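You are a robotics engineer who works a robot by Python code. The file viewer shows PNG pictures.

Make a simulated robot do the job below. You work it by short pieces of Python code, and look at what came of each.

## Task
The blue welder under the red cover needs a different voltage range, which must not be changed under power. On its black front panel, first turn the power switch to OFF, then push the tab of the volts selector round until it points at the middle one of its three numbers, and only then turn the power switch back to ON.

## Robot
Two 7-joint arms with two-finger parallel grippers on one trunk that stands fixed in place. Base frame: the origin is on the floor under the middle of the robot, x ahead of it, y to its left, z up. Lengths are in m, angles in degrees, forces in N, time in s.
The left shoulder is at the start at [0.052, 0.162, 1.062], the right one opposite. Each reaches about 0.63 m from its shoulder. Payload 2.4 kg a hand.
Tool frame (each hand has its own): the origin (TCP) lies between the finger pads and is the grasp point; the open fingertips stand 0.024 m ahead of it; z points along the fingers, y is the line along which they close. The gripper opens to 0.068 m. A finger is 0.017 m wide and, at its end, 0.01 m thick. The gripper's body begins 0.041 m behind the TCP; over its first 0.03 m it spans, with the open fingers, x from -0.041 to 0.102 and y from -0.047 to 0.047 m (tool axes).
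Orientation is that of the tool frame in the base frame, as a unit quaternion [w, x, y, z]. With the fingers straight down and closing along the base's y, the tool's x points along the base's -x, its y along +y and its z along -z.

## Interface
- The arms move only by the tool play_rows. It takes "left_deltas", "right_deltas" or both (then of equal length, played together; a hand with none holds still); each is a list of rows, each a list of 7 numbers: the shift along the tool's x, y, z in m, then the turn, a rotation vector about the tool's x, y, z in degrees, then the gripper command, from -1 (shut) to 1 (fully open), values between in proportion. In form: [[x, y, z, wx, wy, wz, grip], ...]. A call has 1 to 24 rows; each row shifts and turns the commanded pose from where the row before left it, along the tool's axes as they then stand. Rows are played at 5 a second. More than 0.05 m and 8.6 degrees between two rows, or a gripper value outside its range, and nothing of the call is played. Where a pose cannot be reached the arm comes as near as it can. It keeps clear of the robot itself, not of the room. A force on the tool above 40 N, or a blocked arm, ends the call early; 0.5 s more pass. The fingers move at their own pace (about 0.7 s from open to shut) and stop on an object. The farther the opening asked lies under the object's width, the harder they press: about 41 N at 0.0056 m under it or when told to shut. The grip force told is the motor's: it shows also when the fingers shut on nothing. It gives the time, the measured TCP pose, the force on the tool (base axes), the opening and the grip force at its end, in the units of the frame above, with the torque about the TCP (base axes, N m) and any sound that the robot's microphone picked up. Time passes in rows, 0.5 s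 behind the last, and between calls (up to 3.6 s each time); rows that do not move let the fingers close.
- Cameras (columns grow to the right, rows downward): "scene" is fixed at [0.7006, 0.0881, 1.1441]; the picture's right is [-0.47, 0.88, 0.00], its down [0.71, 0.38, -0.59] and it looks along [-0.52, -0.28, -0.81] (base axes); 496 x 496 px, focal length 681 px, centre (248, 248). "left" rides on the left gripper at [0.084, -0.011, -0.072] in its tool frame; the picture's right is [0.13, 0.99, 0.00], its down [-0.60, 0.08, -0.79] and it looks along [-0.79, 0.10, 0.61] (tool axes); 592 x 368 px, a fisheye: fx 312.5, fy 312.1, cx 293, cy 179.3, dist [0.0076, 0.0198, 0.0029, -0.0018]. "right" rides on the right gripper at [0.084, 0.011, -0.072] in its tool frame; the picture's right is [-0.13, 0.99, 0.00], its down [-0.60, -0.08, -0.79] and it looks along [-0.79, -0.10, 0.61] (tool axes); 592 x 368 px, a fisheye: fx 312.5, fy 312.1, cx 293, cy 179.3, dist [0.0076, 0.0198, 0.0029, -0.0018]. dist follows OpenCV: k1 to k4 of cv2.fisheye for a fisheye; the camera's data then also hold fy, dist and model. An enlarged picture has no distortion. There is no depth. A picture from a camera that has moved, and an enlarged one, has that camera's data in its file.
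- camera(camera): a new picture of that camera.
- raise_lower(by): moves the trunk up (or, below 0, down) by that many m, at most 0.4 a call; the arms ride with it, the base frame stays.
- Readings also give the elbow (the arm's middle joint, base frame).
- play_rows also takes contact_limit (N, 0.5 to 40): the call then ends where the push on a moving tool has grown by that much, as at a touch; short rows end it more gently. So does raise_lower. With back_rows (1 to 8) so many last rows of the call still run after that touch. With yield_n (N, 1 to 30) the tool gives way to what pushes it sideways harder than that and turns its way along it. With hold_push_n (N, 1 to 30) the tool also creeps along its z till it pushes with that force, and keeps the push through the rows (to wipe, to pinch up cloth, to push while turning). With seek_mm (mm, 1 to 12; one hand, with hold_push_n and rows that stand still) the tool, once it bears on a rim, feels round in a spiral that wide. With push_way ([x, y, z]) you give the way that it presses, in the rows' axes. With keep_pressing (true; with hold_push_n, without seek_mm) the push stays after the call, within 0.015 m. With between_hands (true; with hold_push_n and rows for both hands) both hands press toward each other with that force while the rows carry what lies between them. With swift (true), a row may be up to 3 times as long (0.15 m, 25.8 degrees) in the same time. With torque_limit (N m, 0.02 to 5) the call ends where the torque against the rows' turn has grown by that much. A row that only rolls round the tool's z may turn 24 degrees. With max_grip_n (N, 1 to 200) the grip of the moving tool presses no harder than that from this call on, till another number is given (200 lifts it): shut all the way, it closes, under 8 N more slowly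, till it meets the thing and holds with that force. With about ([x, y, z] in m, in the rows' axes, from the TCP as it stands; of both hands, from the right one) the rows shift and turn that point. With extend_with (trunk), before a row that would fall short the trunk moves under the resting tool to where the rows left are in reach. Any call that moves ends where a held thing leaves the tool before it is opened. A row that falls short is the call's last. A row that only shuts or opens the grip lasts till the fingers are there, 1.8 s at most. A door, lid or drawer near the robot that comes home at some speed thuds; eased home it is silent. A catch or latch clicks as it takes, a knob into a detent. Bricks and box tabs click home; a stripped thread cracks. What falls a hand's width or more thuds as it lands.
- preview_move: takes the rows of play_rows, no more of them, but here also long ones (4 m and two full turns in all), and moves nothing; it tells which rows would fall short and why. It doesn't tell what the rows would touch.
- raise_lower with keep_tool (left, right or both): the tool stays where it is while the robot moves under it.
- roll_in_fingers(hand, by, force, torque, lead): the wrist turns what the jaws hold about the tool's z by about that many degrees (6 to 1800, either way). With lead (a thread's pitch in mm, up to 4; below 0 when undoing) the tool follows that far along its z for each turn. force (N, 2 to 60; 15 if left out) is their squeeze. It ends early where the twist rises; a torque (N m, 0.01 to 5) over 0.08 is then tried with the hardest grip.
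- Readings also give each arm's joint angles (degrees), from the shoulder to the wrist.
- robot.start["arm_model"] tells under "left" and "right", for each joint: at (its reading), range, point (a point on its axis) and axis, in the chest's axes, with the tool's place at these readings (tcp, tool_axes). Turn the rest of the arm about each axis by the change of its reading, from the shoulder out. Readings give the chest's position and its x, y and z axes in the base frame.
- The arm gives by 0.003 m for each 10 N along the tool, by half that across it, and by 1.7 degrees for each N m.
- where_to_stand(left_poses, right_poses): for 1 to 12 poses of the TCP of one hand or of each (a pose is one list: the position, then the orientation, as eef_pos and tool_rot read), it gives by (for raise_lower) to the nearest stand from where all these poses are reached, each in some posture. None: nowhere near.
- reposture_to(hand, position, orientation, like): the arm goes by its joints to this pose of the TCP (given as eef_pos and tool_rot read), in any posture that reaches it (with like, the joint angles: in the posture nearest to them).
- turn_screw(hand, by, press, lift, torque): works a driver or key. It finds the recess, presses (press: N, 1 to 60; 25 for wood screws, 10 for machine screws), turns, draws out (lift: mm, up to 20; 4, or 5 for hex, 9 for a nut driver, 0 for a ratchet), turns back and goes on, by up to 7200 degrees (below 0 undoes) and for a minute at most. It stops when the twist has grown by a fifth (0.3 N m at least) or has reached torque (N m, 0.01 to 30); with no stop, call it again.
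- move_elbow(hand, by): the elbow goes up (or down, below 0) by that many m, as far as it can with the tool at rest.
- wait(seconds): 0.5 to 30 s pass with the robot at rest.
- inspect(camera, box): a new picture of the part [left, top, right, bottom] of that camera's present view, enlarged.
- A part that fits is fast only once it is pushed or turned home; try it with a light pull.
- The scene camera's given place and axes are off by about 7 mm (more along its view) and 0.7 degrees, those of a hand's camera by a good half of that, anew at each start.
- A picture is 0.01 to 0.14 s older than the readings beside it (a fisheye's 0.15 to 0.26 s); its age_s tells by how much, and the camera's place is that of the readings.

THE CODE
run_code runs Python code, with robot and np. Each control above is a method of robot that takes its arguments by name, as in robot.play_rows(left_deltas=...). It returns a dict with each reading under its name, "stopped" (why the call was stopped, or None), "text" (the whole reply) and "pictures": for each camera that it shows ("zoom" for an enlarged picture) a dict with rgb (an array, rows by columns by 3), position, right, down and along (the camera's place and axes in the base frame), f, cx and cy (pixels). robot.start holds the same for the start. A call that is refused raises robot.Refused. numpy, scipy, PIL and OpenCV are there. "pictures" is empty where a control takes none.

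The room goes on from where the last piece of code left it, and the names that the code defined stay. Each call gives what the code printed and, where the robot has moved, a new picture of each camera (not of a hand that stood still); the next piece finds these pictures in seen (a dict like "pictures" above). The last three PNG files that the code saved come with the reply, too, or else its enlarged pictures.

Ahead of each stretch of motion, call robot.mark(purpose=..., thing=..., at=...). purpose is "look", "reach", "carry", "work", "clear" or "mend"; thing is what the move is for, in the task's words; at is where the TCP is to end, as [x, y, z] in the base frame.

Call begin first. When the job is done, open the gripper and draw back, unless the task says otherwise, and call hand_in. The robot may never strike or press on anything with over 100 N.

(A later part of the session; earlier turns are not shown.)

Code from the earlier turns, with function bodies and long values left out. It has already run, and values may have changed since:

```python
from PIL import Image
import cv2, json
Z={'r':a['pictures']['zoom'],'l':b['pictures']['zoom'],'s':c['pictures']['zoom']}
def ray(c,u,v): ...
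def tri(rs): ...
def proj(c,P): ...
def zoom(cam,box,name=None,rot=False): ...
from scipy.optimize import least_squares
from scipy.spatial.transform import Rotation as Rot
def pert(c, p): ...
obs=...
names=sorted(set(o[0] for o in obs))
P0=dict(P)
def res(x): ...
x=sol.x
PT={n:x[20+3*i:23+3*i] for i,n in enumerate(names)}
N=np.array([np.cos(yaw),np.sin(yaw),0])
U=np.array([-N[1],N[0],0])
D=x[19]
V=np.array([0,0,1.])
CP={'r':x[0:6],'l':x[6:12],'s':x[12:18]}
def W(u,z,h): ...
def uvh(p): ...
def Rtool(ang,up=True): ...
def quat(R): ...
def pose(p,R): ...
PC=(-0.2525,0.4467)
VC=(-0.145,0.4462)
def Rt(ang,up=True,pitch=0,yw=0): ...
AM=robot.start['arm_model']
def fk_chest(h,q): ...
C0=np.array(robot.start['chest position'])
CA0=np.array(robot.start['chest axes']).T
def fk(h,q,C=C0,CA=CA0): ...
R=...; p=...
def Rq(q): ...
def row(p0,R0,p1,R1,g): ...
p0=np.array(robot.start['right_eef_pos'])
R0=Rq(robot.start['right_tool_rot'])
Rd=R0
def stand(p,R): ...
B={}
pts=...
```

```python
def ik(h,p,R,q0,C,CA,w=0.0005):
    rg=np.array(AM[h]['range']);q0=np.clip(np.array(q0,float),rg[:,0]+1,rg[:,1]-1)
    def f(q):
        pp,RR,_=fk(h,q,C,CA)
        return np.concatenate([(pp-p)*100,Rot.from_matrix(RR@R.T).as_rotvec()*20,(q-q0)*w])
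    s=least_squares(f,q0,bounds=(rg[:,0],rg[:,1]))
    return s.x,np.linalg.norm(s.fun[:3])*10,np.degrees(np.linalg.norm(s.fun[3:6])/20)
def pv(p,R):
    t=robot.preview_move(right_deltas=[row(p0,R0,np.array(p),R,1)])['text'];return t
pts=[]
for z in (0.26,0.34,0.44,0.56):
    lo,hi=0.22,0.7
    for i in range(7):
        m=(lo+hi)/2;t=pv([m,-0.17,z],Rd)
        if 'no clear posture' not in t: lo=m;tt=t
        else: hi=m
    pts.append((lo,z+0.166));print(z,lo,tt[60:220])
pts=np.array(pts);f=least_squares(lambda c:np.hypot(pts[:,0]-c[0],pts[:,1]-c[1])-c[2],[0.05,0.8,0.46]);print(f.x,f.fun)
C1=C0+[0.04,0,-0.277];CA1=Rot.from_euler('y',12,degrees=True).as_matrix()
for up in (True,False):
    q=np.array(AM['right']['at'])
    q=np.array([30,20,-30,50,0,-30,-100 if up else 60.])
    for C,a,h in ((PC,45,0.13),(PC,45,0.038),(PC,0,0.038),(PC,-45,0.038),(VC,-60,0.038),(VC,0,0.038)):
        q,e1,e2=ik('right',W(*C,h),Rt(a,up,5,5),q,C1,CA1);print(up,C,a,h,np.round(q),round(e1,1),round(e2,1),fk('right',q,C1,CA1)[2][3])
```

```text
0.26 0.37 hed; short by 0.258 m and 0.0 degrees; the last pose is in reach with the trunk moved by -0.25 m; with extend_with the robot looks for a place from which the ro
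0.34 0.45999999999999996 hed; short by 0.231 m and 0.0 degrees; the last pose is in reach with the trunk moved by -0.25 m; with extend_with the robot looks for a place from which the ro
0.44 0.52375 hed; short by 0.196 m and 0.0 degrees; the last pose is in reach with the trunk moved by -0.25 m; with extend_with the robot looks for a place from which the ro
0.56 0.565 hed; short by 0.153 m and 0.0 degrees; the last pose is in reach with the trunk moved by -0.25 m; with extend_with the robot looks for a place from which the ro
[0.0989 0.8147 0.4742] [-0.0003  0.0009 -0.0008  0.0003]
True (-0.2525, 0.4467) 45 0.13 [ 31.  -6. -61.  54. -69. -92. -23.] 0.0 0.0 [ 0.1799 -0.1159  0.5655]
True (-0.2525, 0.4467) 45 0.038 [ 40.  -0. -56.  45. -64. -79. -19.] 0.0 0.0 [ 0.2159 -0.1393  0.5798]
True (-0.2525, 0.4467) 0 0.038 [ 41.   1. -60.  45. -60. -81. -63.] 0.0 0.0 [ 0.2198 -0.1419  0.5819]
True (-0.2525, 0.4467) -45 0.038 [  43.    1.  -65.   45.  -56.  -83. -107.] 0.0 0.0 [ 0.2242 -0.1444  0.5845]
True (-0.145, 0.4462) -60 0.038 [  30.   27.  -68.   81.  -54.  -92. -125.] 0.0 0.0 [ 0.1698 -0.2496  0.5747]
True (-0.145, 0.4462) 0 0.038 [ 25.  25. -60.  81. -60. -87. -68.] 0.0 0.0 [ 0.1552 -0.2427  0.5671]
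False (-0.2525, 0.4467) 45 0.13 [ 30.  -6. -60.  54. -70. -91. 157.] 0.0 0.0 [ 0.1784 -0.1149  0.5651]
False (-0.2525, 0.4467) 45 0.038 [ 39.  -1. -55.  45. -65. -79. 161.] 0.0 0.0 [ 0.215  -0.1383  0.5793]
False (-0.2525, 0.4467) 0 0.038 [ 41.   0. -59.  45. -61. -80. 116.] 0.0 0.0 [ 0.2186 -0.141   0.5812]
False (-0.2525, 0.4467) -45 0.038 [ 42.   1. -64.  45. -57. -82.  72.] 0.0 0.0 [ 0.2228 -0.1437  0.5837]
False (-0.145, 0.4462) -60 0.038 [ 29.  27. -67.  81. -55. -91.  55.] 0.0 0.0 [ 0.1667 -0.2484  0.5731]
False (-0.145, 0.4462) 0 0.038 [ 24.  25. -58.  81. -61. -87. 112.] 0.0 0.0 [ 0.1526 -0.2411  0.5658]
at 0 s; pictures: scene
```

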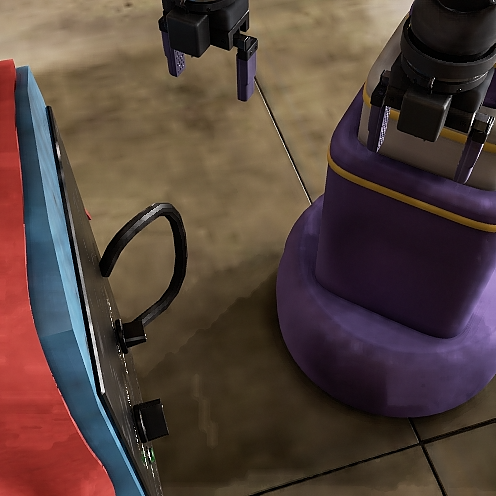

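```python
def path_rows(poses,grips):
    return [row(*poses[i],*poses[i+1],grips[i]) for i in range(len(poses)-1)]
def ease(n,k=0.25):
    t=(np.arange(n)+0.5)/n; v=np.minimum(1,np.minimum(t,1-t)/k+0.15); s=np.concatenate([[0],np.cumsum(v)]); return s/s[-1]
def interp(pa,Ra,pb,Rb,ss):
    rv=Rot.from_matrix(Ra.T@Rb).as_rotvec()
    return [(pa+(pb-pa)*s,Ra@Rot.from_rotvec(rv*s).as_matrix()) for s in ss]
body=np.array([[x_,y_,z_] for x_ in(-0.041,0.102) for y_ in(-0.047,0.047) for z_ in(-0.041,-0.10)]+[[0,y_,0.024] for y_ in(-0.044,0.044)])
pA=W(-0.225,0.485+0.277,0.125);RA=Rt(45,True,15,8)
print(pA,np.degrees(Rot.from_matrix(R0.T@RA).magnitude()))
n=22
ss=ease(n,0.15)
ps=interp(p0,R0,pA,RA,ss)
pl0=np.array(robot.start['left_eef_pos']);Rl0=Rq(robot.start['left_tool_rot'])
plA=np.array([0.25,0.23,0.76])
sl=np.concatenate([ease(12),np.ones(n-12)])
pls=interp(pl0,Rl0,plA,Rl0,sl)
q=np.array(AM['right']['at']);ql=np.array(AM['left']['at'])
for (p,R),(pl,Rl) in zip(ps,pls):
    q,e1,e2=ik('right',p,R,q,C0,CA0);ql,f1,f2=ik('left',pl,Rl,ql,C0,CA0)
    b=p+body@R.T;bl=pl+body@Rl.T
    print(np.round(q),round(e1,1),round(e2,1),'minh',round((b@N-D).min(),3),'ymax',round(max(b[:,1].max(),fk('right',q)[2][5][1]+0.04),3),'left ymin',round(bl[:,1].min(),3),round(f1,1),fk('right',q)[2][3])
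rr=path_rows(ps,[1]*n);lr=path_rows(pls,[1]*n)
print(np.abs(np.array(rr)).max(0),max(np.linalg.norm(r[3:6]) for r in rr))
print(robot.preview_move(right_deltas=rr,left_deltas=lr)['text'])
```

```text
[ 0.4111 -0.088   0.762 ] 117.74681549243165
[  9.  51. -32. 119.  43. -88.  42.] 0.0 0.0 minh 0.092 ymax -0.158 left ymin -0.03 0.0 [ 0.08   -0.3389  0.9021]
[ 11.  50. -33. 119.  41. -90.  42.] 0.0 0.0 minh 0.092 ymax -0.153 left ymin -0.023 0.0 [ 0.0838 -0.3362  0.8999]
[ 14.  48. -36. 118.  39. -93.  41.] 0.0 0.0 minh 0.092 ymax -0.144 left ymin -0.009 0.0 [ 0.0914 -0.3306  0.8958]
[ 17.  46. -40. 118.  35. -97.  39.] 0.0 0.0 minh 0.094 ymax -0.13 left ymin 0.012 0.0 [ 0.1028 -0.322   0.8904]
[  21.   43.  -44.  117.   31. -101.   37.] 0.0 0.0 minh 0.096 ymax -0.115 left ymin 0.033 0.0 [ 0.1152 -0.3122  0.8858]
[  25.   41.  -48.  115.   27. -105.   34.] 0.0 0.0 minh 0.098 ymax -0.097 left ymin 0.055 0.0 [ 0.1272 -0.3025  0.8825]
[  28.   38.  -52.  114.   23. -108.   32.] 0.0 0.0 minh 0.101 ymax -0.081 left ymin 0.076 0.0 [ 0.1388 -0.2927  0.8804]
[  31.   36.  -56.  112.   20. -110.   29.] 0.0 0.0 minh 0.099 ymax -0.064 left ymin 0.098 0.0 [ 0.1497 -0.2831  0.8793]
[  34.   33.  -60.  110.   17. -112.   26.] 0.0 0.0 minh 0.096 ymax -0.049 left ymin 0.119 0.0 [ 0.16   -0.2737  0.8791]
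[  37.   31.  -64.  107.   14. -114.   23.] 0.0 0.0 minh 0.094 ymax -0.035 left ymin 0.141 0.0 [ 0.1697 -0.2645  0.8796]
[  40.   29.  -68.  105.   11. -115.   20.] 0.0 0.0 minh 0.092 ymax -0.021 left ymin 0.162 0.0 [ 0.1786 -0.2555  0.8808]
[  46.   28.  -76.  103.   13. -115.   21.] 0.0 0.0 minh 0.09 ymax -0.009 left ymin 0.176 0.0 [ 0.196  -0.25    0.8912]
[  51.   26.  -84.  100.   14. -115.   21.] 0.0 0.0 minh 0.089 ymax 0.002 left ymin 0.183 0.0 [ 0.2108 -0.2422  0.9008]
[  55.   23.  -90.   98.   15. -115.   20.] 0.0 0.0 minh 0.089 ymax 0.012 left ymin 0.183 0.0 [ 0.2219 -0.2329  0.9079]
[  58.   21.  -94.   95.   14. -115.   18.] 0.0 0.0 minh 0.089 ymax 0.021 left ymin 0.183 0.0 [ 0.2296 -0.2234  0.9125]
[  59.   19.  -98.   93.   12. -115.   15.] 0.0 0.0 minh 0.089 ymax 0.029 left ymin 0.183 0.0 [ 0.2346 -0.2144  0.915 ]
[  61.   17. -101.   90.   10. -115.   12.] 0.0 0.0 minh 0.09 ymax 0.035 left ymin 0.183 0.0 [ 0.2389 -0.2059  0.9177]
[  62.   15. -104.   88.    9. -114.    9.] 0.0 0.0 minh 0.091 ymax 0.04 left ymin 0.183 0.0 [ 0.2426 -0.1979  0.9203]
[  63.   13. -107.   86.    7. -113.    5.] 0.0 0.0 minh 0.093 ymax 0.043 left ymin 0.183 0.0 [ 0.2458 -0.1907  0.923 ]
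[  65.   11. -110.   84.    5. -112.    2.] 0.0 0.0 minh 0.094 ymax 0.046 left ymin 0.183 0.0 [ 0.2485 -0.1841  0.9257]
[  66.   10. -113.   82.    4. -111.   -1.] 0.0 0.0 minh 0.096 ymax 0.047 left ymin 0.183 0.0 [ 0.2508 -0.1787  0.9282]
[  66.    9. -115.   81.    3. -110.   -3.] 0.0 0.0 minh 0.098 ymax 0.047 left ymin 0.183 0.0 [ 0.2521 -0.1754  0.9299]
[  67.    9. -116.   81.    3. -109.   -3.] 0.0 0.0 minh 0.098 ymax 0.047 left ymin 0.183 0.0 [ 0.2528 -0.1739  0.9307]
[0.0095 0.0082 0.0039 4.254  0.3228 4.2177 1.    ] 5.999142984792734
every row is in reach
at 0 s; pictures: scene
```

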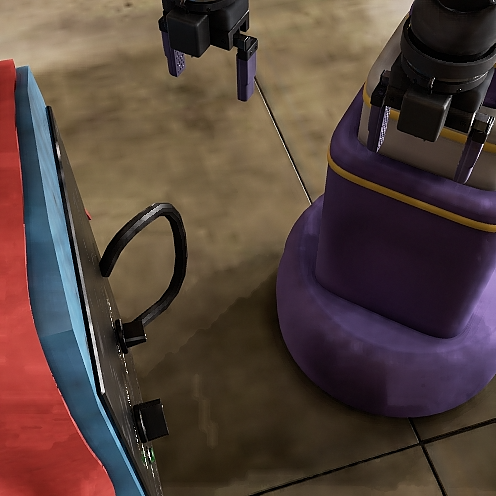

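```python
n=19
ps=interp(p0,R0,pA,RA,ease(n,0.15))
pls=interp(pl0,Rl0,plA,Rl0,np.concatenate([ease(11),np.ones(n-11)]))
rr=path_rows(ps,list(np.linspace(1,0.3,n)));lr=path_rows(pls,[1]*n)
rr=path_rows(ps,[0.3]*n)
print(robot.preview_move(right_deltas=rr,left_deltas=lr)['text'])
robot.mark(purpose='reach',thing='power switch',at=[float(a) for a in pA])
r=robot.play_rows(right_deltas=rr,left_deltas=lr);print(r['text']);last=r
```

```text
every row is in reach
time_s: 4.9
left_eef_pos: [0.251, 0.2299, 0.7592]
left_tool_rot: [-0.001, 0.0, 1.0, 0.0]
left_wrist_force: [0.3, -0.4, -0.3]
left_torque: [-0.03, 0.01, 0.03]
left_finger_gap: 0.0679
left_finger_force: 0.0
left_joint angles: [2.6, 56.1, -16.4, 128.9, 50.5, -96.0, 40.3]
left_elbow: [0.0651, 0.3561, 0.9208]
right_eef_pos: [0.4089, -0.0858, 0.761]
right_tool_rot: [-0.047, 0.601, -0.517, 0.607]
right_wrist_force: [-0.4, -1.2, -0.2]
right_torque: [-0.01, -0.02, -0.01]
right_finger_gap: 0.0437
right_finger_force: 0.1
right_joint angles: [68.7, 7.5, -119.2, 82.1, 5.6, -110.5, -0.3]
right_elbow: [0.2546, -0.171, 0.9362]
left joints allow a turn about the tool's z of: [220.0, -150.0]
right joints allow a turn about the tool's z of: [220.0, -190.0]
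trunk travel left (down, up): [-0.277, 0.572]
chest position: [0.0364, 0.0014, 1.0639]
chest axes: [[0.9912, -0.0002, -0.1325], [0.0, 1.0, -0.0014], [0.1325, 0.0014, 0.9912]]
at 5 s; pictures: scene, right, left
```

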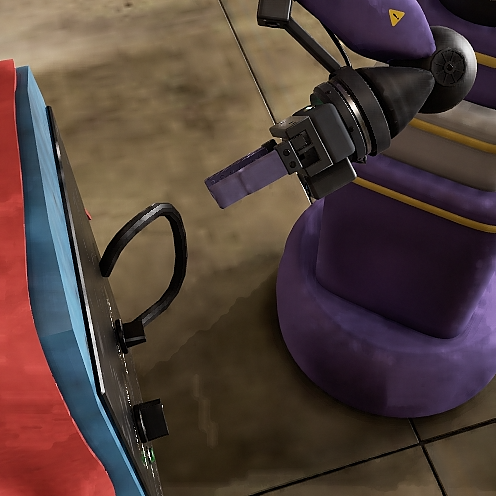

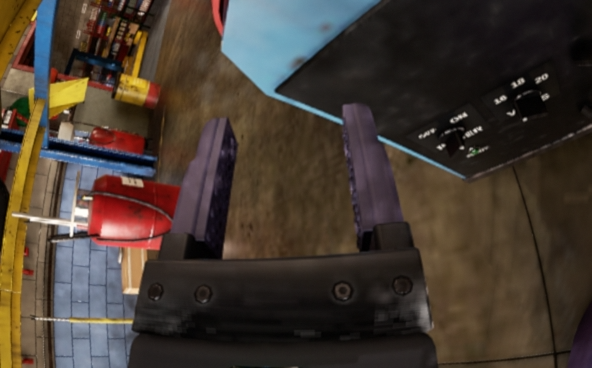

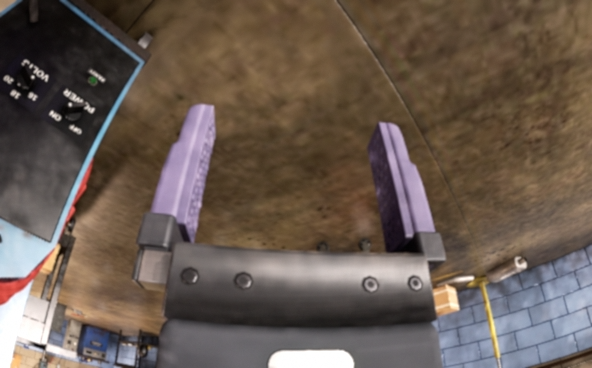

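```python
Z3={'r':zoom('right',[410,60,560,170]),'l':zoom('left',[0,45,115,150]),'s':zoom('scene',[190,110,310,230])}
st3=last
robot.mark(purpose='reach',thing='power switch',at=[float(pA[0]),float(pA[1]),float(pA[2]-0.277)])
r=robot.raise_lower(by=-0.277);print(r['text']);last=r
```

```text
time_s: 8.8
left_eef_pos: [0.2493, 0.2286, 0.4825]
left_tool_rot: [-0.002, 0.0, 1.0, 0.0]
left_wrist_force: [-0.3, -0.5, 0.0]
left_torque: [0.0, -0.02, 0.02]
left_finger_gap: 0.0679
left_finger_force: 0.0
left_joint angles: [-6.0, 68.4, -7.3, 142.4, 48.8, -84.5, 50.2]
left_elbow: [0.0922, 0.3828, 0.6894]
right_eef_pos: [0.3853, -0.0889, 0.4078]
right_tool_rot: [0.015, 0.668, -0.518, 0.534]
right_wrist_force: [0.6, -0.4, -0.2]
right_torque: [0.01, 0.0, 0.0]
right_finger_gap: 0.0437
right_finger_force: 0.1
right_joint angles: [65.0, 10.3, -111.8, 83.6, -3.3, -112.1, -6.5]
right_elbow: [0.2669, -0.179, 0.6008]
trunk travel left (down, up): [0.0, 0.849]
chest position: [0.0999, 0.0025, 0.7883]
chest axes: [[0.922, -0.0006, -0.3871], [0.0, 1.0, -0.0015], [0.3871, 0.0014, 0.922]]
the right hand was carried 0.024 m aside
at 9 s; pictures: scene, right, left, 228_zoom.png, 229_zoom.png, 230_zoom.png
```

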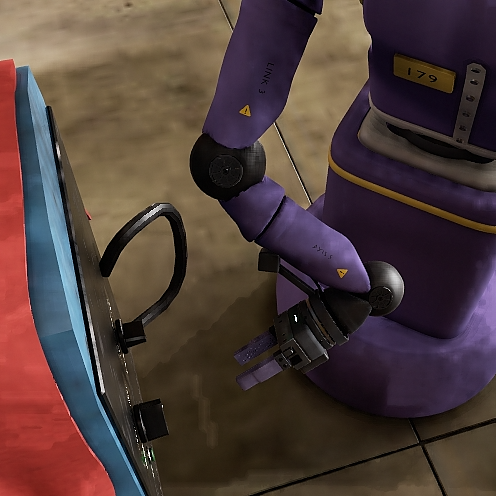

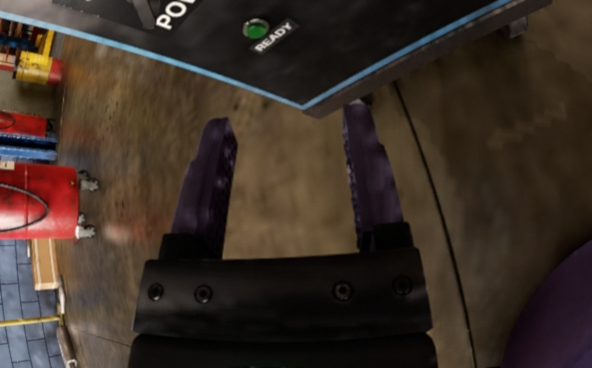

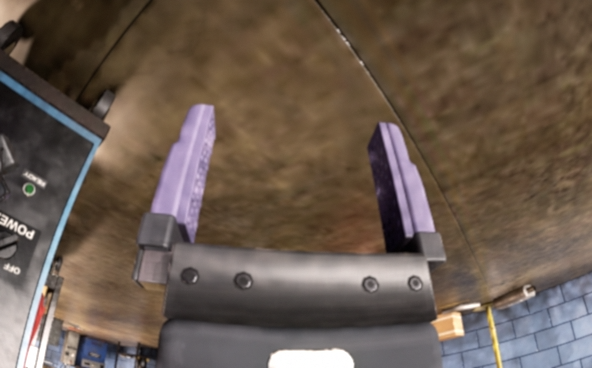

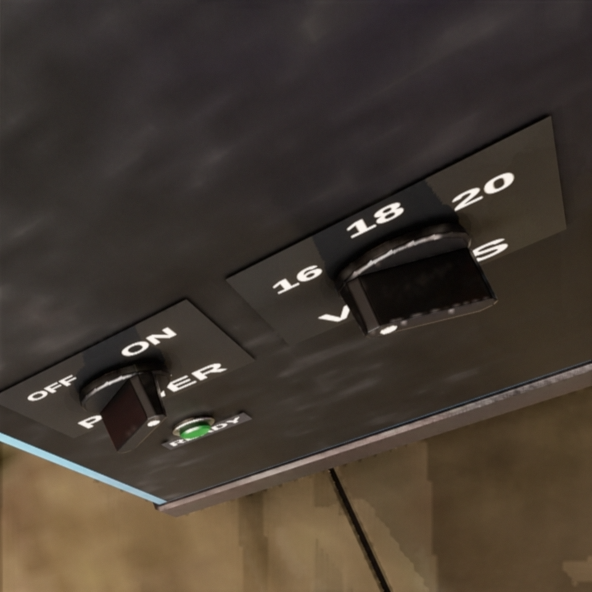

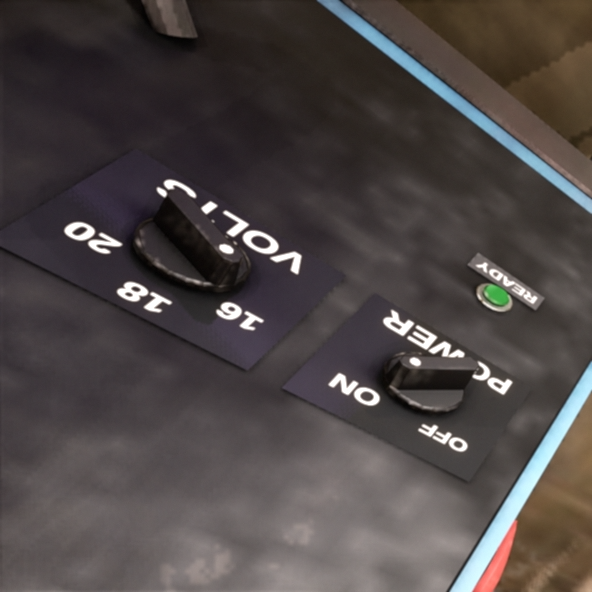

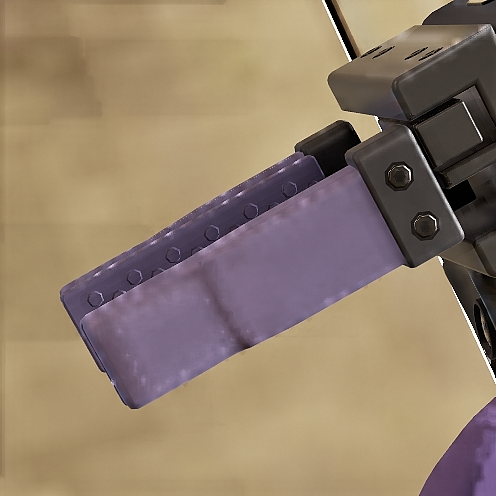

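```python
Z4={'r':zoom('right',[130,0,330,120]),'l':zoom('left',[0,120,120,290]),'s':zoom('scene',[215,310,305,400])}
st4=last
def cur(r=None):
    r=r or last
    return np.array(r['right_eef_pos']),Rq(r['right_tool_rot'])
p,R=cur();print(uvh(p))
C1=np.array(last['chest position']);CA1=np.array(last['chest axes']).T
print(fk('right',last['right_joint angles'],C1,CA1)[0])
seq=[(W(*PC,0.08),Rt(45)),(W(*PC,0.038),Rt(45)),(W(*PC,0.038),Rt(0)),(W(*PC,0.038),Rt(-45)),(W(*PC,0.07),Rt(-45)),(W(*VC,0.07),Rt(-60)),(W(*VC,0.038),Rt(-60)),(W(*VC,0.038),Rt(0))]
print(robot.preview_move(right_deltas=path_rows([(p,R)]+seq,[0.3]*len(seq)))['text'])
q=last['right_joint angles']
for pp,RR in seq:
    q,e1,e2=ik('right',pp,RR,q,C1,CA1);print(np.round(q),round(e1,1),uvh(fk('right',q,C1,CA1)[2][3]))
```

```text
[-0.2063  0.4078  0.1428]
[ 0.3838 -0.0842  0.41  ]
every row is in reach
[  67.   -3. -114.   48.  -10. -109.    0.] 0.0 [-0.1031  0.6045  0.1986]
[  69.   -1. -114.   42.  -10. -101.    1.] 0.0 [-0.1014  0.6091  0.1877]
[  71.   -2. -121.   42.   -2. -101.  -41.] 0.0 [-0.1076  0.6145  0.1869]
[  73.   -3. -128.   42.    6. -101.  -83.] 0.0 [-0.1138  0.6197  0.1872]
[  73.   -5. -128.   47.    6. -107.  -83.] 0.0 [-0.1166  0.6178  0.1947]
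[  81.    6. -147.   76.   23. -115.  -75.] 21.3 [-0.0928  0.6383  0.141 ]
[  83.   11. -147.   77.   19. -115.  -76.] 5.4 [-0.0824  0.6446  0.127 ]
[  83.   11. -147.   77.   19. -115.  -16.] 5.4 [-0.0824  0.6446  0.127 ]
at 9 s; pictures: scene, 233_zoom.png, 234_zoom.png, 235_zoom.png
```

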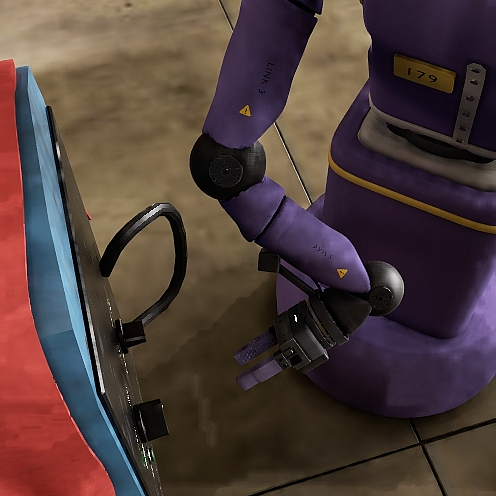

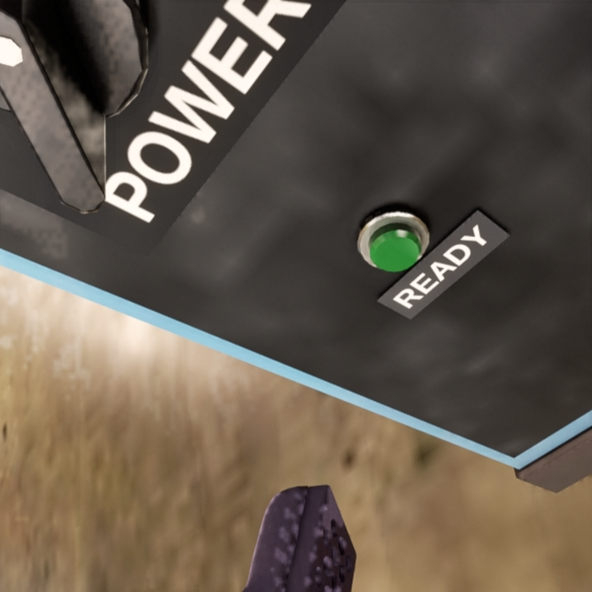

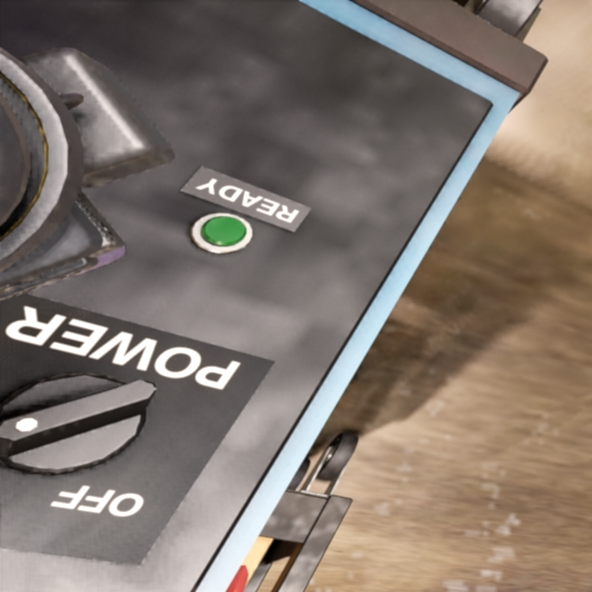

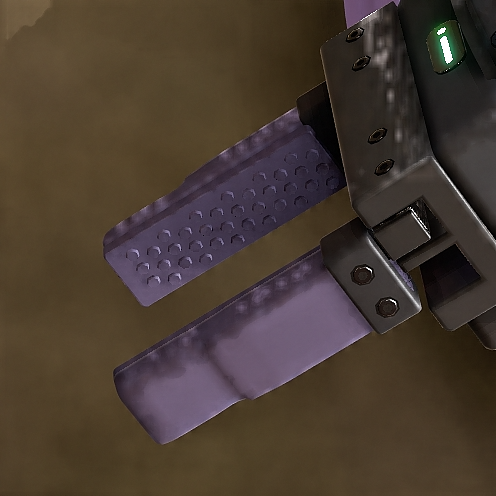

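```python
obs+=[('vdot','r',Z3['r'],(389,329),1.5),('pdot','r',Z3['r'],(153,423),1.5),('lamp','r',Z3['r'],(196,433),2),
('v_tr','r',Z3['r'],(551,116),1.5),('v_br','r',Z3['r'],(566,228),1.5),('v_tl','r',Z3['r'],(226,276),1.5),('p_tr','r',Z3['r'],(187,298),1.5),('p_br','r',Z3['r'],(256,358),1.5),
('16','r',Z3['r'],(297,280),2.5),('18','r',Z3['r'],(375,220),2.5),('20','r',Z3['r'],(483,192),2.5),('ON','r',Z3['r'],(149,341),2.5),('OFF','r',Z3['r'],(52,388),2.5),
('vdot','l',Z3['l'],(226,249),1.5),('pdot','l',Z3['l'],(414,362),1.5),('lamp','l',Z3['l'],(497,295),2),('v_tl','l',Z3['l'],(247,370),1.5),('v_br','l',Z3['l'],(136,150),2),
('p_tr','l',Z3['l'],(282,388),1.5),('p_br','l',Z3['l'],(374,293),1.5),('p_tl','l',Z3['l'],(470,481),1.5),
('16','l',Z3['l'],(240,317),2.5),('18','l',Z3['l'],(144,297),2.5),('20','l',Z3['l'],(93,238),2.5),('ON','l',Z3['l'],(354,390),2.5),('OFF','l',Z3['l'],(443,438),2.5),
('pdot','r',Z4['r'],(7,50),3),('lamp','r',Z4['r'],(395,251),2),('pend','r',Z4['r'],(88,211),4),
('pdot','l',Z4['l'],(27,425),1.5),('lamp','l',Z4['l'],(225,230),2),('pend','l',Z4['l'],(153,386),4),('p_tl','l',Z4['l'],(140,565),2),('OFF','l',Z4['l'],(97,502),2.5)]
def fit():
    global x,PT,N,U,D,CP,names
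    nn=sorted(set(o[0] for o in obs))
    x0=np.concatenate([x[:20]]+[PT.get(n_,P0.get(n_)) for n_ in nn]);names=nn
    sol=least_squares(res,x0,x_scale=0.01,loss='soft_l1',f_scale=2);x=sol.x
    print(sol.cost,len(sol.fun)); print(x[:18].reshape(3,6)*[1000,1000,1000,57.3,57.3,57.3],np.degrees(x[18]),x[19])
    PT={n:x[20+3*i:23+3*i] for i,n in enumerate(names)}
    yaw=x[18];N=np.array([np.cos(yaw),np.sin(yaw),0]);U=np.array([-N[1],N[0],0]);D=x[19]
    CP={'r':x[0:6],'l':x[6:12],'s':x[12:18]}
    for k,p in PT.items(): print(k,p,'uvh',uvh(p))
    e=sol.fun[:2*len(obs)].reshape(-1,2)
    for o,ee in zip(obs,e):
        if np.linalg.norm(ee)>2.5: print('res',o[0],o[1],o[3],ee*o[4])
fit()
```

```text
30.297596786320696 199
[[  1.8964  -2.1456  -1.0996   0.0924  -0.1337   0.069 ]
 [ -2.59    -4.2048 -10.0096  -0.7702   0.2388  -0.2051]
 [ -3.3608  -1.5613  -3.1319  -0.4361  -0.6486   0.0272]] 135.0867303180501 -0.48165226284778506
16 [ 0.4664 -0.2143  0.46  ] uvh [-0.1776  0.46    0.    ]
18 [ 0.4459 -0.235   0.4777] uvh [-0.1484  0.4777 -0.    ]
20 [ 0.4257 -0.2551  0.4599] uvh [-0.1199  0.4599  0.    ]
OFF [ 0.5397 -0.1407  0.4687] uvh [-0.2814  0.4687  0.0001]
ON [ 0.5064 -0.1741  0.4679] uvh [-0.2343  0.4679  0.0001]
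corner [ 0.577  -0.1076  0.1877] uvh [-0.3312  0.1877 -0.0029]
lamp [ 0.5193 -0.1531  0.3431] uvh [-0.2582  0.3431  0.0058]
p_br [ 0.4897 -0.191   0.3965] uvh [-0.2105  0.3965  0.    ]
p_tl [ 0.5566 -0.124   0.4891] uvh [-0.3051  0.4891 -0.    ]
p_tr [ 0.4899 -0.191   0.4894] uvh [-0.2106  0.4894 -0.0001]
pdot [ 0.4939 -0.1416  0.4517] uvh [-0.2485  0.4517  0.0319]
pend [ 0.5103 -0.1252  0.4278] uvh [-0.2716  0.4278  0.0318]
ptip [ 0.4908 -0.145   0.4565] uvh [-0.2438  0.4565  0.0317]
v_br [ 0.4125 -0.2684  0.3958] uvh [-0.1011  0.3958  0.0001]
v_tl [ 0.4792 -0.2019  0.4889] uvh [-0.1954  0.4889 -0.0002]
v_tr [ 0.4124 -0.2685  0.4888] uvh [-0.101   0.4888  0.    ]
vdot [ 0.4313 -0.2041  0.449 ] uvh [-0.16    0.449   0.0322]
vend [ 0.4106 -0.2247  0.4327] uvh [-0.1308  0.4327  0.0322]
vtip [ 0.4348 -0.2006  0.4533] uvh [-0.1649  0.4533  0.0321]
at 9 s; pictures: none, as the robot has not moved
```

```python
PC=(-0.257,0.443);VC=(-0.148,0.443)
def go(pb,Rb,g,n=None,k=0.25,**kw):
    global last
    pa,Ra=cur()
    if n is None:
        n=int(max(3,np.ceil(np.linalg.norm(pb-pa)/0.012),np.ceil(np.degrees(Rot.from_matrix(Ra.T@Rb).magnitude())/5.5)))
    rr=path_rows(interp(pa,Ra,pb,Rb,ease(n,k)),[g]*n)
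    last=robot.play_rows(right_deltas=rr,**kw);show()
def show():
    p,R=cur()
    b=R[:,0];print(last['stopped'],'uvh',uvh(p),'roll',round(np.degrees(np.arctan2(b@U,b[2])),1),'z',np.array([R[:,2]@U,R[2,2]]))
    print('\n'.join(l for l in last['text'].split('\n') if not l.startswith('left')))
pb=W(*PC,0.085)
robot.mark(purpose='reach',thing='power switch',at=[float(a) for a in pb])
go(pb,Rt(45),0.3,n=9)
Z5={'r':zoom('right',[200,0,400,170]),'s':zoom('scene',[115,350,255,480])};st5=last
```

```text
None uvh [-0.2562  0.4407  0.0868] roll 44.9 z [-0.0029 -0.006 ]
time_s: 12.0
right_eef_pos: [0.4605, -0.0974, 0.4407]
right_tool_rot: [-0.001, 0.503, -0.5, 0.705]
right_wrist_force: [0.3, 0.1, -0.1]
right_torque: [0.01, 0.0, 0.0]
right_finger_gap: 0.0437
right_finger_force: 0.0
right_joint angles: [44.8, -5.4, -59.9, 45.7, -69.2, -94.1, -17.8]
right_elbow: [0.2186, -0.1185, 0.5665]
right joints allow a turn about the tool's z of: [190.0, -160.0]
trunk travel left (down, up): [0.0, 0.849]
chest position: [0.099, 0.0016, 0.7877]
chest axes: [[0.9213, -0.0007, -0.3889], [0.0, 1.0, -0.0018], [0.3889, 0.0016, 0.9213]]
at 12 s; pictures: scene, right, 239_zoom.png, 240_zoom.png
```

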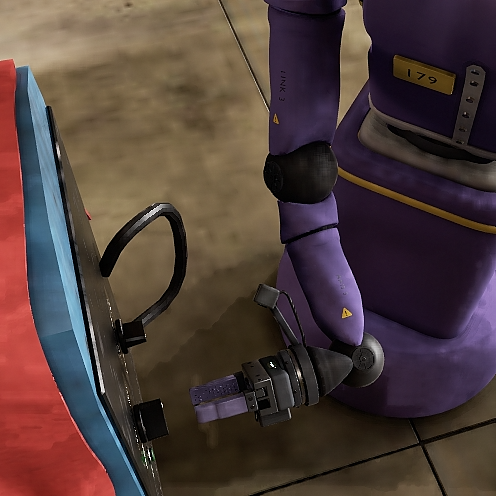

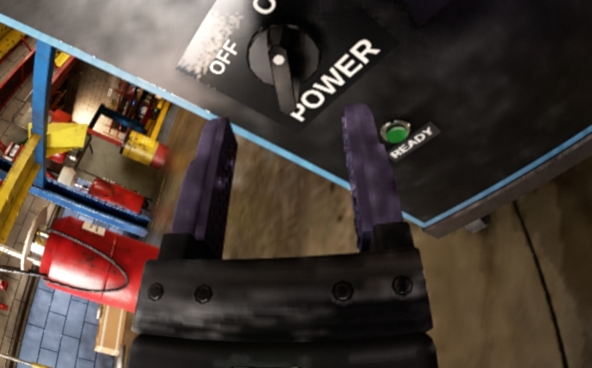

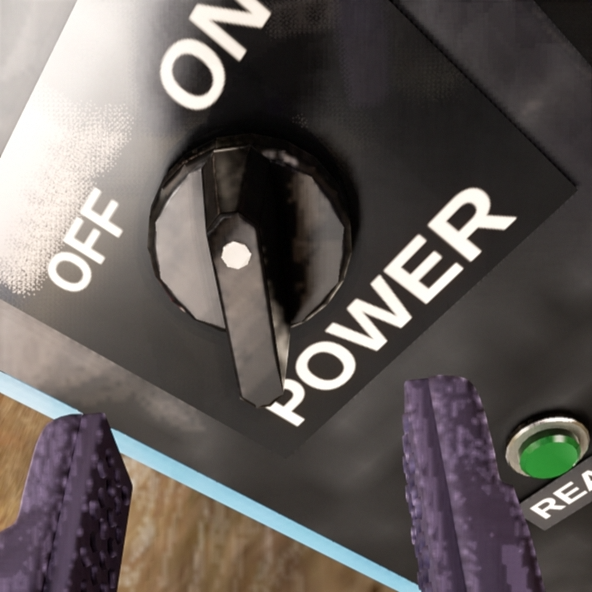

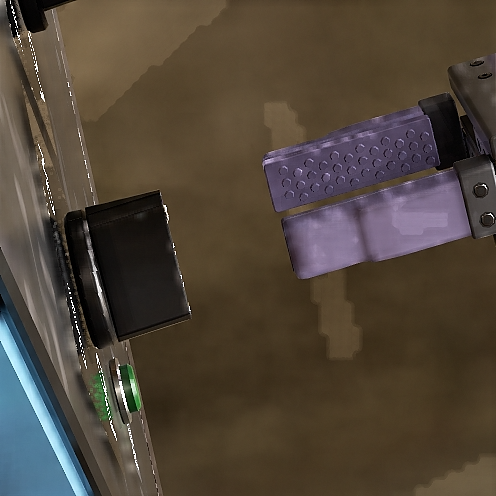

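```python
obs+=[('pdot','r',Z5['r'],(236,254),1.5),('lamp','r',Z5['r'],(549,456),2.5),('p_br','r',Z5['r'],(577,186),2),('pend','r',Z5['r'],(265,406),3),('ptip','r',Z5['r'],(231,212),3),('OFF','r',Z5['r'],(86,241),3),
('pdot','s',Z5['s'],(167,214),3)]
fit()
def overlay(c,ck,ptsets,name,gam=0.7):
    cc=pert(c,CP[ck]);im=np.ascontiguousarray((255*(c['rgb']/255.)**gam).astype(np.uint8))
    im=cv2.resize(im,None,fx=1.5,fy=1.5,interpolation=cv2.INTER_CUBIC)
    for pts,col in ptsets:
        uv=np.array([proj(cc,p) for p in pts])*1.5
        cv2.polylines(im,[np.round(uv).astype(np.int32)],True,col,1,cv2.LINE_AA)
    Image.fromarray(im).save(name)
def fingers(st):
    p,R=cur(st);g=st['right_finger_gap']/2;out=[]
    for s in(-1,1):
        out.append(([p+R@np.array(a) for a in[(.0085,s*g,.024),(-.0085,s*g,.024),(-.0085,s*(g+.01),.024),(.0085,s*(g+.01),.024)]],(0,255,0)))
        out.append(([p+R@np.array(a) for a in[(.0085,s*g,.024),(-.0085,s*g,.024),(-.0085,s*g,0),(.0085,s*g,0)]],(0,255,255)))
    return out
def knob(C,ang,H=0.032):
    a=np.radians(ang);b=np.array([np.sin(a),np.cos(a)]);c=np.array([np.cos(a),-np.sin(a)]);C=np.array(C)
    return [([W(*(C+b*i*.02+c*j*.004),H) for i,j in((1,1),(1,-1),(-1,-1),(-1,1))],(255,0,0)),([W(*(C+.021*np.array([np.cos(t),np.sin(t)])),H-0.0235) for t in np.linspace(0,6.28,40)],(255,255,0))]
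PCm=(uvh(PT['pend'])+uvh(PT['ptip']))/2;VCm=(uvh(PT['vend'])+uvh(PT['vtip']))/2;print(PCm,VCm)
overlay(Z5['r'],'r',fingers(st5)+knob(PCm[:2],45),'o1.png');overlay(Z5['s'],'s',fingers(st5)+knob(PCm[:2],45),'o2.png')
```

```text
44.77920656539395 213
[[ 5.2625 -2.5122 -2.3051 -0.0234 -0.5693 -0.1325]
 [-2.9313 -4.3106 -9.7424 -0.7956  0.2454 -0.2107]
 [-3.3072 -2.4536 -3.5321 -0.5146 -0.6668  0.1041]] 135.17807915117058 -0.48238754303245424
16 [ 0.4668 -0.2145  0.4599] uvh [-0.1769  0.4599  0.0001]
18 [ 0.4462 -0.2353  0.4776] uvh [-0.1477  0.4776  0.0001]
20 [ 0.4262 -0.2555  0.4598] uvh [-0.1192  0.4598  0.    ]
OFF [ 0.54   -0.1408  0.4687] uvh [-0.2808  0.4687  0.0002]
ON [ 0.5067 -0.1743  0.4679] uvh [-0.2335  0.4679  0.0001]
corner [ 0.5825 -0.1092  0.1801] uvh [-0.3332  0.1801 -0.0077]
lamp [ 0.5201 -0.1538  0.3424] uvh [-0.2575  0.3424  0.005 ]
p_br [ 0.4904 -0.1912  0.396 ] uvh [-0.2101  0.396  -0.0002]
p_tl [ 0.5568 -0.1241  0.4891] uvh [-0.3044  0.4891 -0.0001]
p_tr [ 0.4902 -0.1911  0.4894] uvh [-0.21    0.4894 -0.    ]
pdot [ 0.4942 -0.1418  0.4517] uvh [-0.2478  0.4517  0.0318]
pend [ 0.5108 -0.1253  0.4275] uvh [-0.2712  0.4275  0.0318]
ptip [ 0.4907 -0.1455  0.4568] uvh [-0.2427  0.4568  0.0318]
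v_br [ 0.4132 -0.2689  0.3953] uvh [-0.1005  0.3953 -0.0002]
v_tl [ 0.4794 -0.202   0.4889] uvh [-0.1946  0.4889 -0.0001]
v_tr [ 0.4127 -0.2687  0.4888] uvh [-0.1003  0.4888  0.0002]
vdot [ 0.4315 -0.2042  0.449 ] uvh [-0.1593  0.449   0.0324]
vend [ 0.4109 -0.2249  0.4326] uvh [-0.1301  0.4326  0.0324]
vtip [ 0.435  -0.2007  0.4533] uvh [-0.1643  0.4533  0.0324]
res pdot r (7, 50) [-7.3486  4.3772]
[-0.2569  0.4422  0.0318] [-0.1472  0.443   0.0324]
at 12 s; pictures: o1.png, o2.png
```

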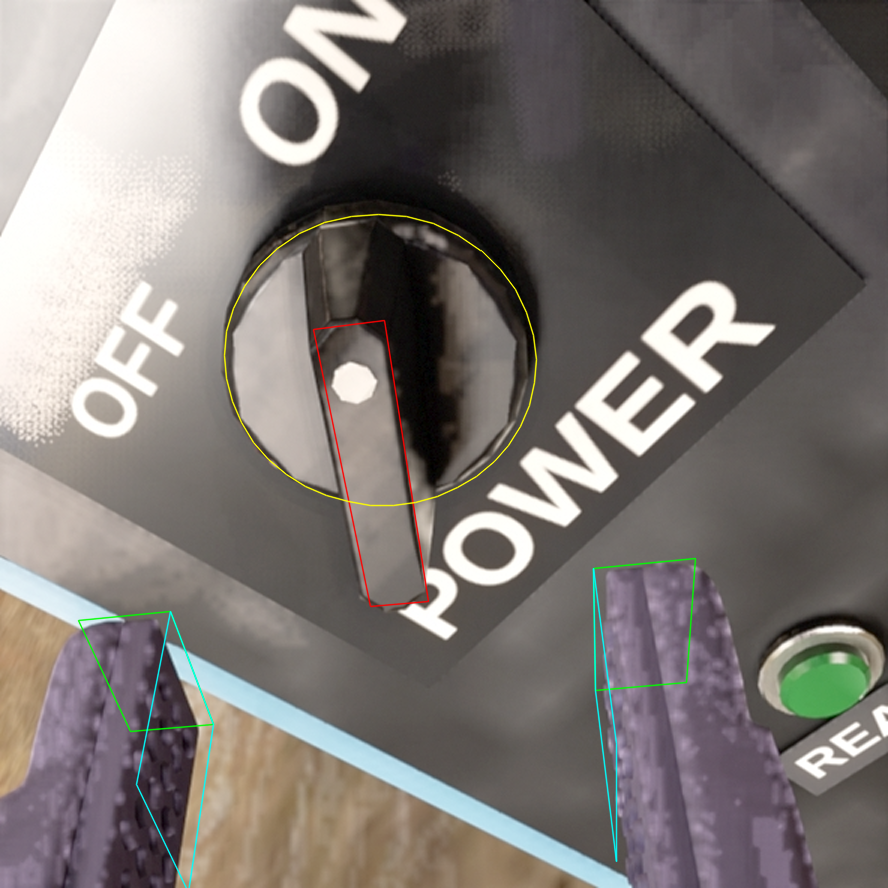

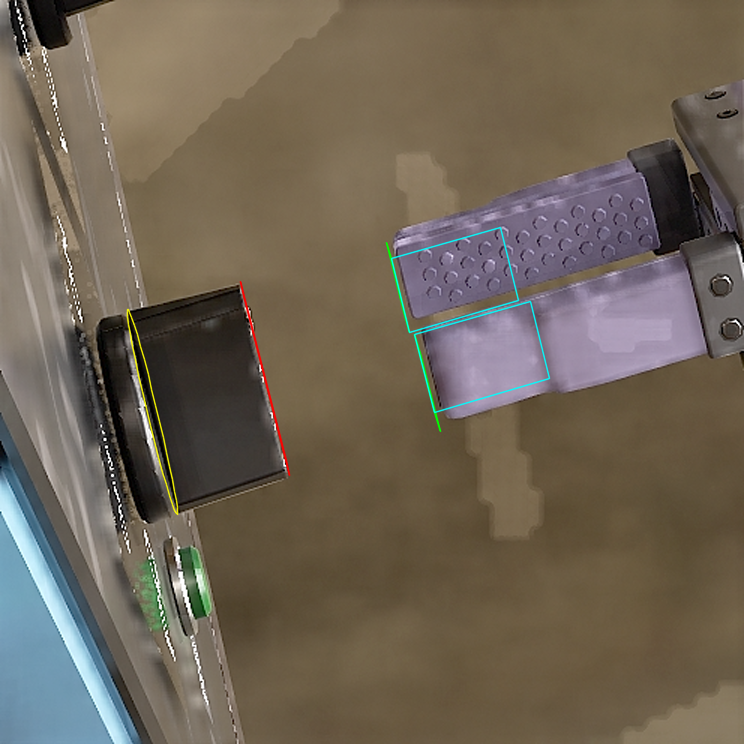

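```python
for st,c in ((robot.start,Z['r']),(st3,Z3['r']),(st4,Z4['r']),(st5,Z5['r'])):
    p,R=cur(st);print(R.T@(c['position']-p),R.T@c['along'])
known=[]
def addk(st,c,ck,uv,yabs,xx=0,sg=4,sgn=None):
    p,R=cur(st);cands=[p+R@np.array([xx,s*yabs,0.0235]) for s in((-1,1) if sgn is None else (sgn,))]
    cc=pert(c,CP[ck]);k=min(cands,key=lambda q:np.linalg.norm(proj(cc,q)-uv));print(proj(cc,k),uv);known.append((k,ck,c,np.array(uv),sg))
g=0.0437/2
addk(st5,Z5['s'],'s',(407/1.5,285/1.5),g,sg=2);addk(st5,Z5['s'],'s',(436/1.5,376/1.5),g+0.009,sg=2)
addk(st4,Z4['s'],'s',(125,281),g,sg=6);addk(st4,Z4['s'],'s',(137,410),g+0.009,sg=6)
addk(st3,Z3['s'],'s',(107,365),g+0.009,sg=8)
addk(st5,Z5['r'],'r',(156/1.5,620/1.5),g+0.0012,xx=0.0085,sg=3);addk(st5,Z5['r'],'r',(607/1.5,570/1.5),g+0.0012,xx=0.0085,sg=3)
res0=res
def res(x):
    cp={'r':x[0:6],'l':x[6:12],'s':x[12:18]}
    return np.concatenate([res0(x)]+[(proj(pert(c,cp[ck]),k)-uv)/sg for k,ck,c,uv,sg in known])
fit()
for k,ck,c,uv,sg in known: print(proj(pert(c,CP[ck]),k)-uv)
PCm=(uvh(PT['pend'])+uvh(PT['ptip']))/2;VCm=(uvh(PT['vend'])+uvh(PT['vtip']))/2;print(PCm,VCm,uvh(cur()[0]))
```

```text
[ 0.0855  0.0118 -0.0724] [-0.7859 -0.1018  0.6099]
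[ 0.0847  0.0106 -0.0712] [-0.7871 -0.103   0.6082]
[ 0.0835  0.0091 -0.0731] [-0.7855 -0.1016  0.6105]
[ 0.0843  0.0091 -0.0728] [-0.7867 -0.1009  0.6091]
[268.0946 196.2794] (271.3333333333333, 190.0)
[287.8594 259.6504] (290.6666666666667, 250.66666666666666)
[113.8607 294.8898] (125, 281)
[125.6574 428.3069] (137, 410)
[105.6257 377.7211] (107, 365)
[105.704  409.9249] (104.0, 413.3333333333333)
[403.7782 379.9059] (404.6666666666667, 380.0)
52.86612078788969 227
[[ 5.571  -2.8624 -1.2515 -0.0904 -0.6045 -0.2256]
 [-3.3041 -4.3326 -8.2057 -0.8011  0.2491 -0.2118]
 [-2.9771 -1.3478 -5.6602 -0.5507 -0.7257  0.2084]] 135.28005859159006 -0.48374783725560627
16 [ 0.4681 -0.2147  0.459 ] uvh [-0.1768  0.459   0.0001]
18 [ 0.4475 -0.2355  0.4766] uvh [-0.1476  0.4766  0.0001]
20 [ 0.4275 -0.2557  0.4587] uvh [-0.1191  0.4587  0.    ]
OFF [ 0.5411 -0.1408  0.468 ] uvh [-0.2807  0.468   0.0002]
ON [ 0.5079 -0.1744  0.467 ] uvh [-0.2335  0.467   0.0001]
corner [ 0.5848 -0.1096  0.1778] uvh [-0.3336  0.1778 -0.0089]
lamp [ 0.5218 -0.1541  0.3411] uvh [-0.2576  0.3411  0.0045]
p_br [ 0.4916 -0.1914  0.3953] uvh [-0.2099  0.3953 -0.0002]
p_tl [ 0.5579 -0.1242  0.4882] uvh [-0.3043  0.4882 -0.0001]
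p_tr [ 0.4914 -0.1912  0.4885] uvh [-0.2099  0.4885  0.    ]
pdot [ 0.4956 -0.1421  0.4508] uvh [-0.2478  0.4508  0.0317]
pend [ 0.5121 -0.1254  0.4266] uvh [-0.2712  0.4266  0.0316]
ptip [ 0.4919 -0.1457  0.4561] uvh [-0.2425  0.4561  0.0317]
v_br [ 0.4146 -0.2692  0.3942] uvh [-0.1004  0.3942 -0.0003]
v_tl [ 0.4807 -0.2022  0.4879] uvh [-0.1946  0.4879 -0.0001]
v_tr [ 0.4141 -0.269   0.4878] uvh [-0.1002  0.4878  0.0002]
vdot [ 0.4329 -0.2045  0.4478] uvh [-0.1593  0.4478  0.0322]
vend [ 0.4123 -0.2252  0.4314] uvh [-0.1301  0.4314  0.0323]
vtip [ 0.4364 -0.201   0.4522] uvh [-0.1643  0.4522  0.0322]
res pdot r (7, 50) [-7.9452  2.1211]
[-0.1257  0.0187]
[0.3298 2.1243]
[-7.3027  4.9656]
[-7.3711  8.5623]
[-0.0203  5.5273]
[-1.0591 -3.7856]
[-1.0301 -0.2722]
[-0.2569  0.4413  0.0317] [-0.1472  0.4418  0.0323] [-0.2548  0.4407  0.088 ]
at 12 s; pictures: none, as the robot has not moved
```

```python
PC=(-0.2569,0.4412);VC=(-0.1472,0.4418)
pb=W(*PC,0.0385)
robot.mark(purpose='reach',thing='power switch',at=[float(a) for a in pb])
go(pb,Rt(45),0.3,n=6,contact_limit=8)
Z6={'r':zoom('right',[205,30,385,210]),'s':zoom('scene',[115,365,215,465])};st6=last
overlay(Z6['r'],'r',fingers(st6)+knob(PC,45),'o1.png');overlay(Z6['s'],'s',fingers(st6)+knob(PC,45),'o2.png')
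```

```text
None uvh [-0.2587  0.4424  0.038 ] roll 44.9 z [ 0.0005 -0.006 ]
time_s: 14.5
right_eef_pos: [0.4988, -0.1298, 0.4424]
right_tool_rot: [-0.001, 0.503, -0.5, 0.705]
right_wrist_force: [0.1, -0.5, -0.2]
right_torque: [-0.01, -0.01, -0.05]
right_finger_gap: 0.0437
right_finger_force: 0.1
right_joint angles: [50.6, -4.0, -57.4, 38.0, -66.9, -86.8, -14.5]
right_elbow: [0.2353, -0.1252, 0.5768]
right joints allow a turn about the tool's z of: [180.0, -160.0]
trunk travel left (down, up): [0.0, 0.849]
chest position: [0.0992, 0.0015, 0.7876]
chest axes: [[0.9212, -0.0006, -0.3891], [0.0, 1.0, -0.0016], [0.3891, 0.0015, 0.9212]]
at 15 s; pictures: scene, right, o1.png, o2.png
```

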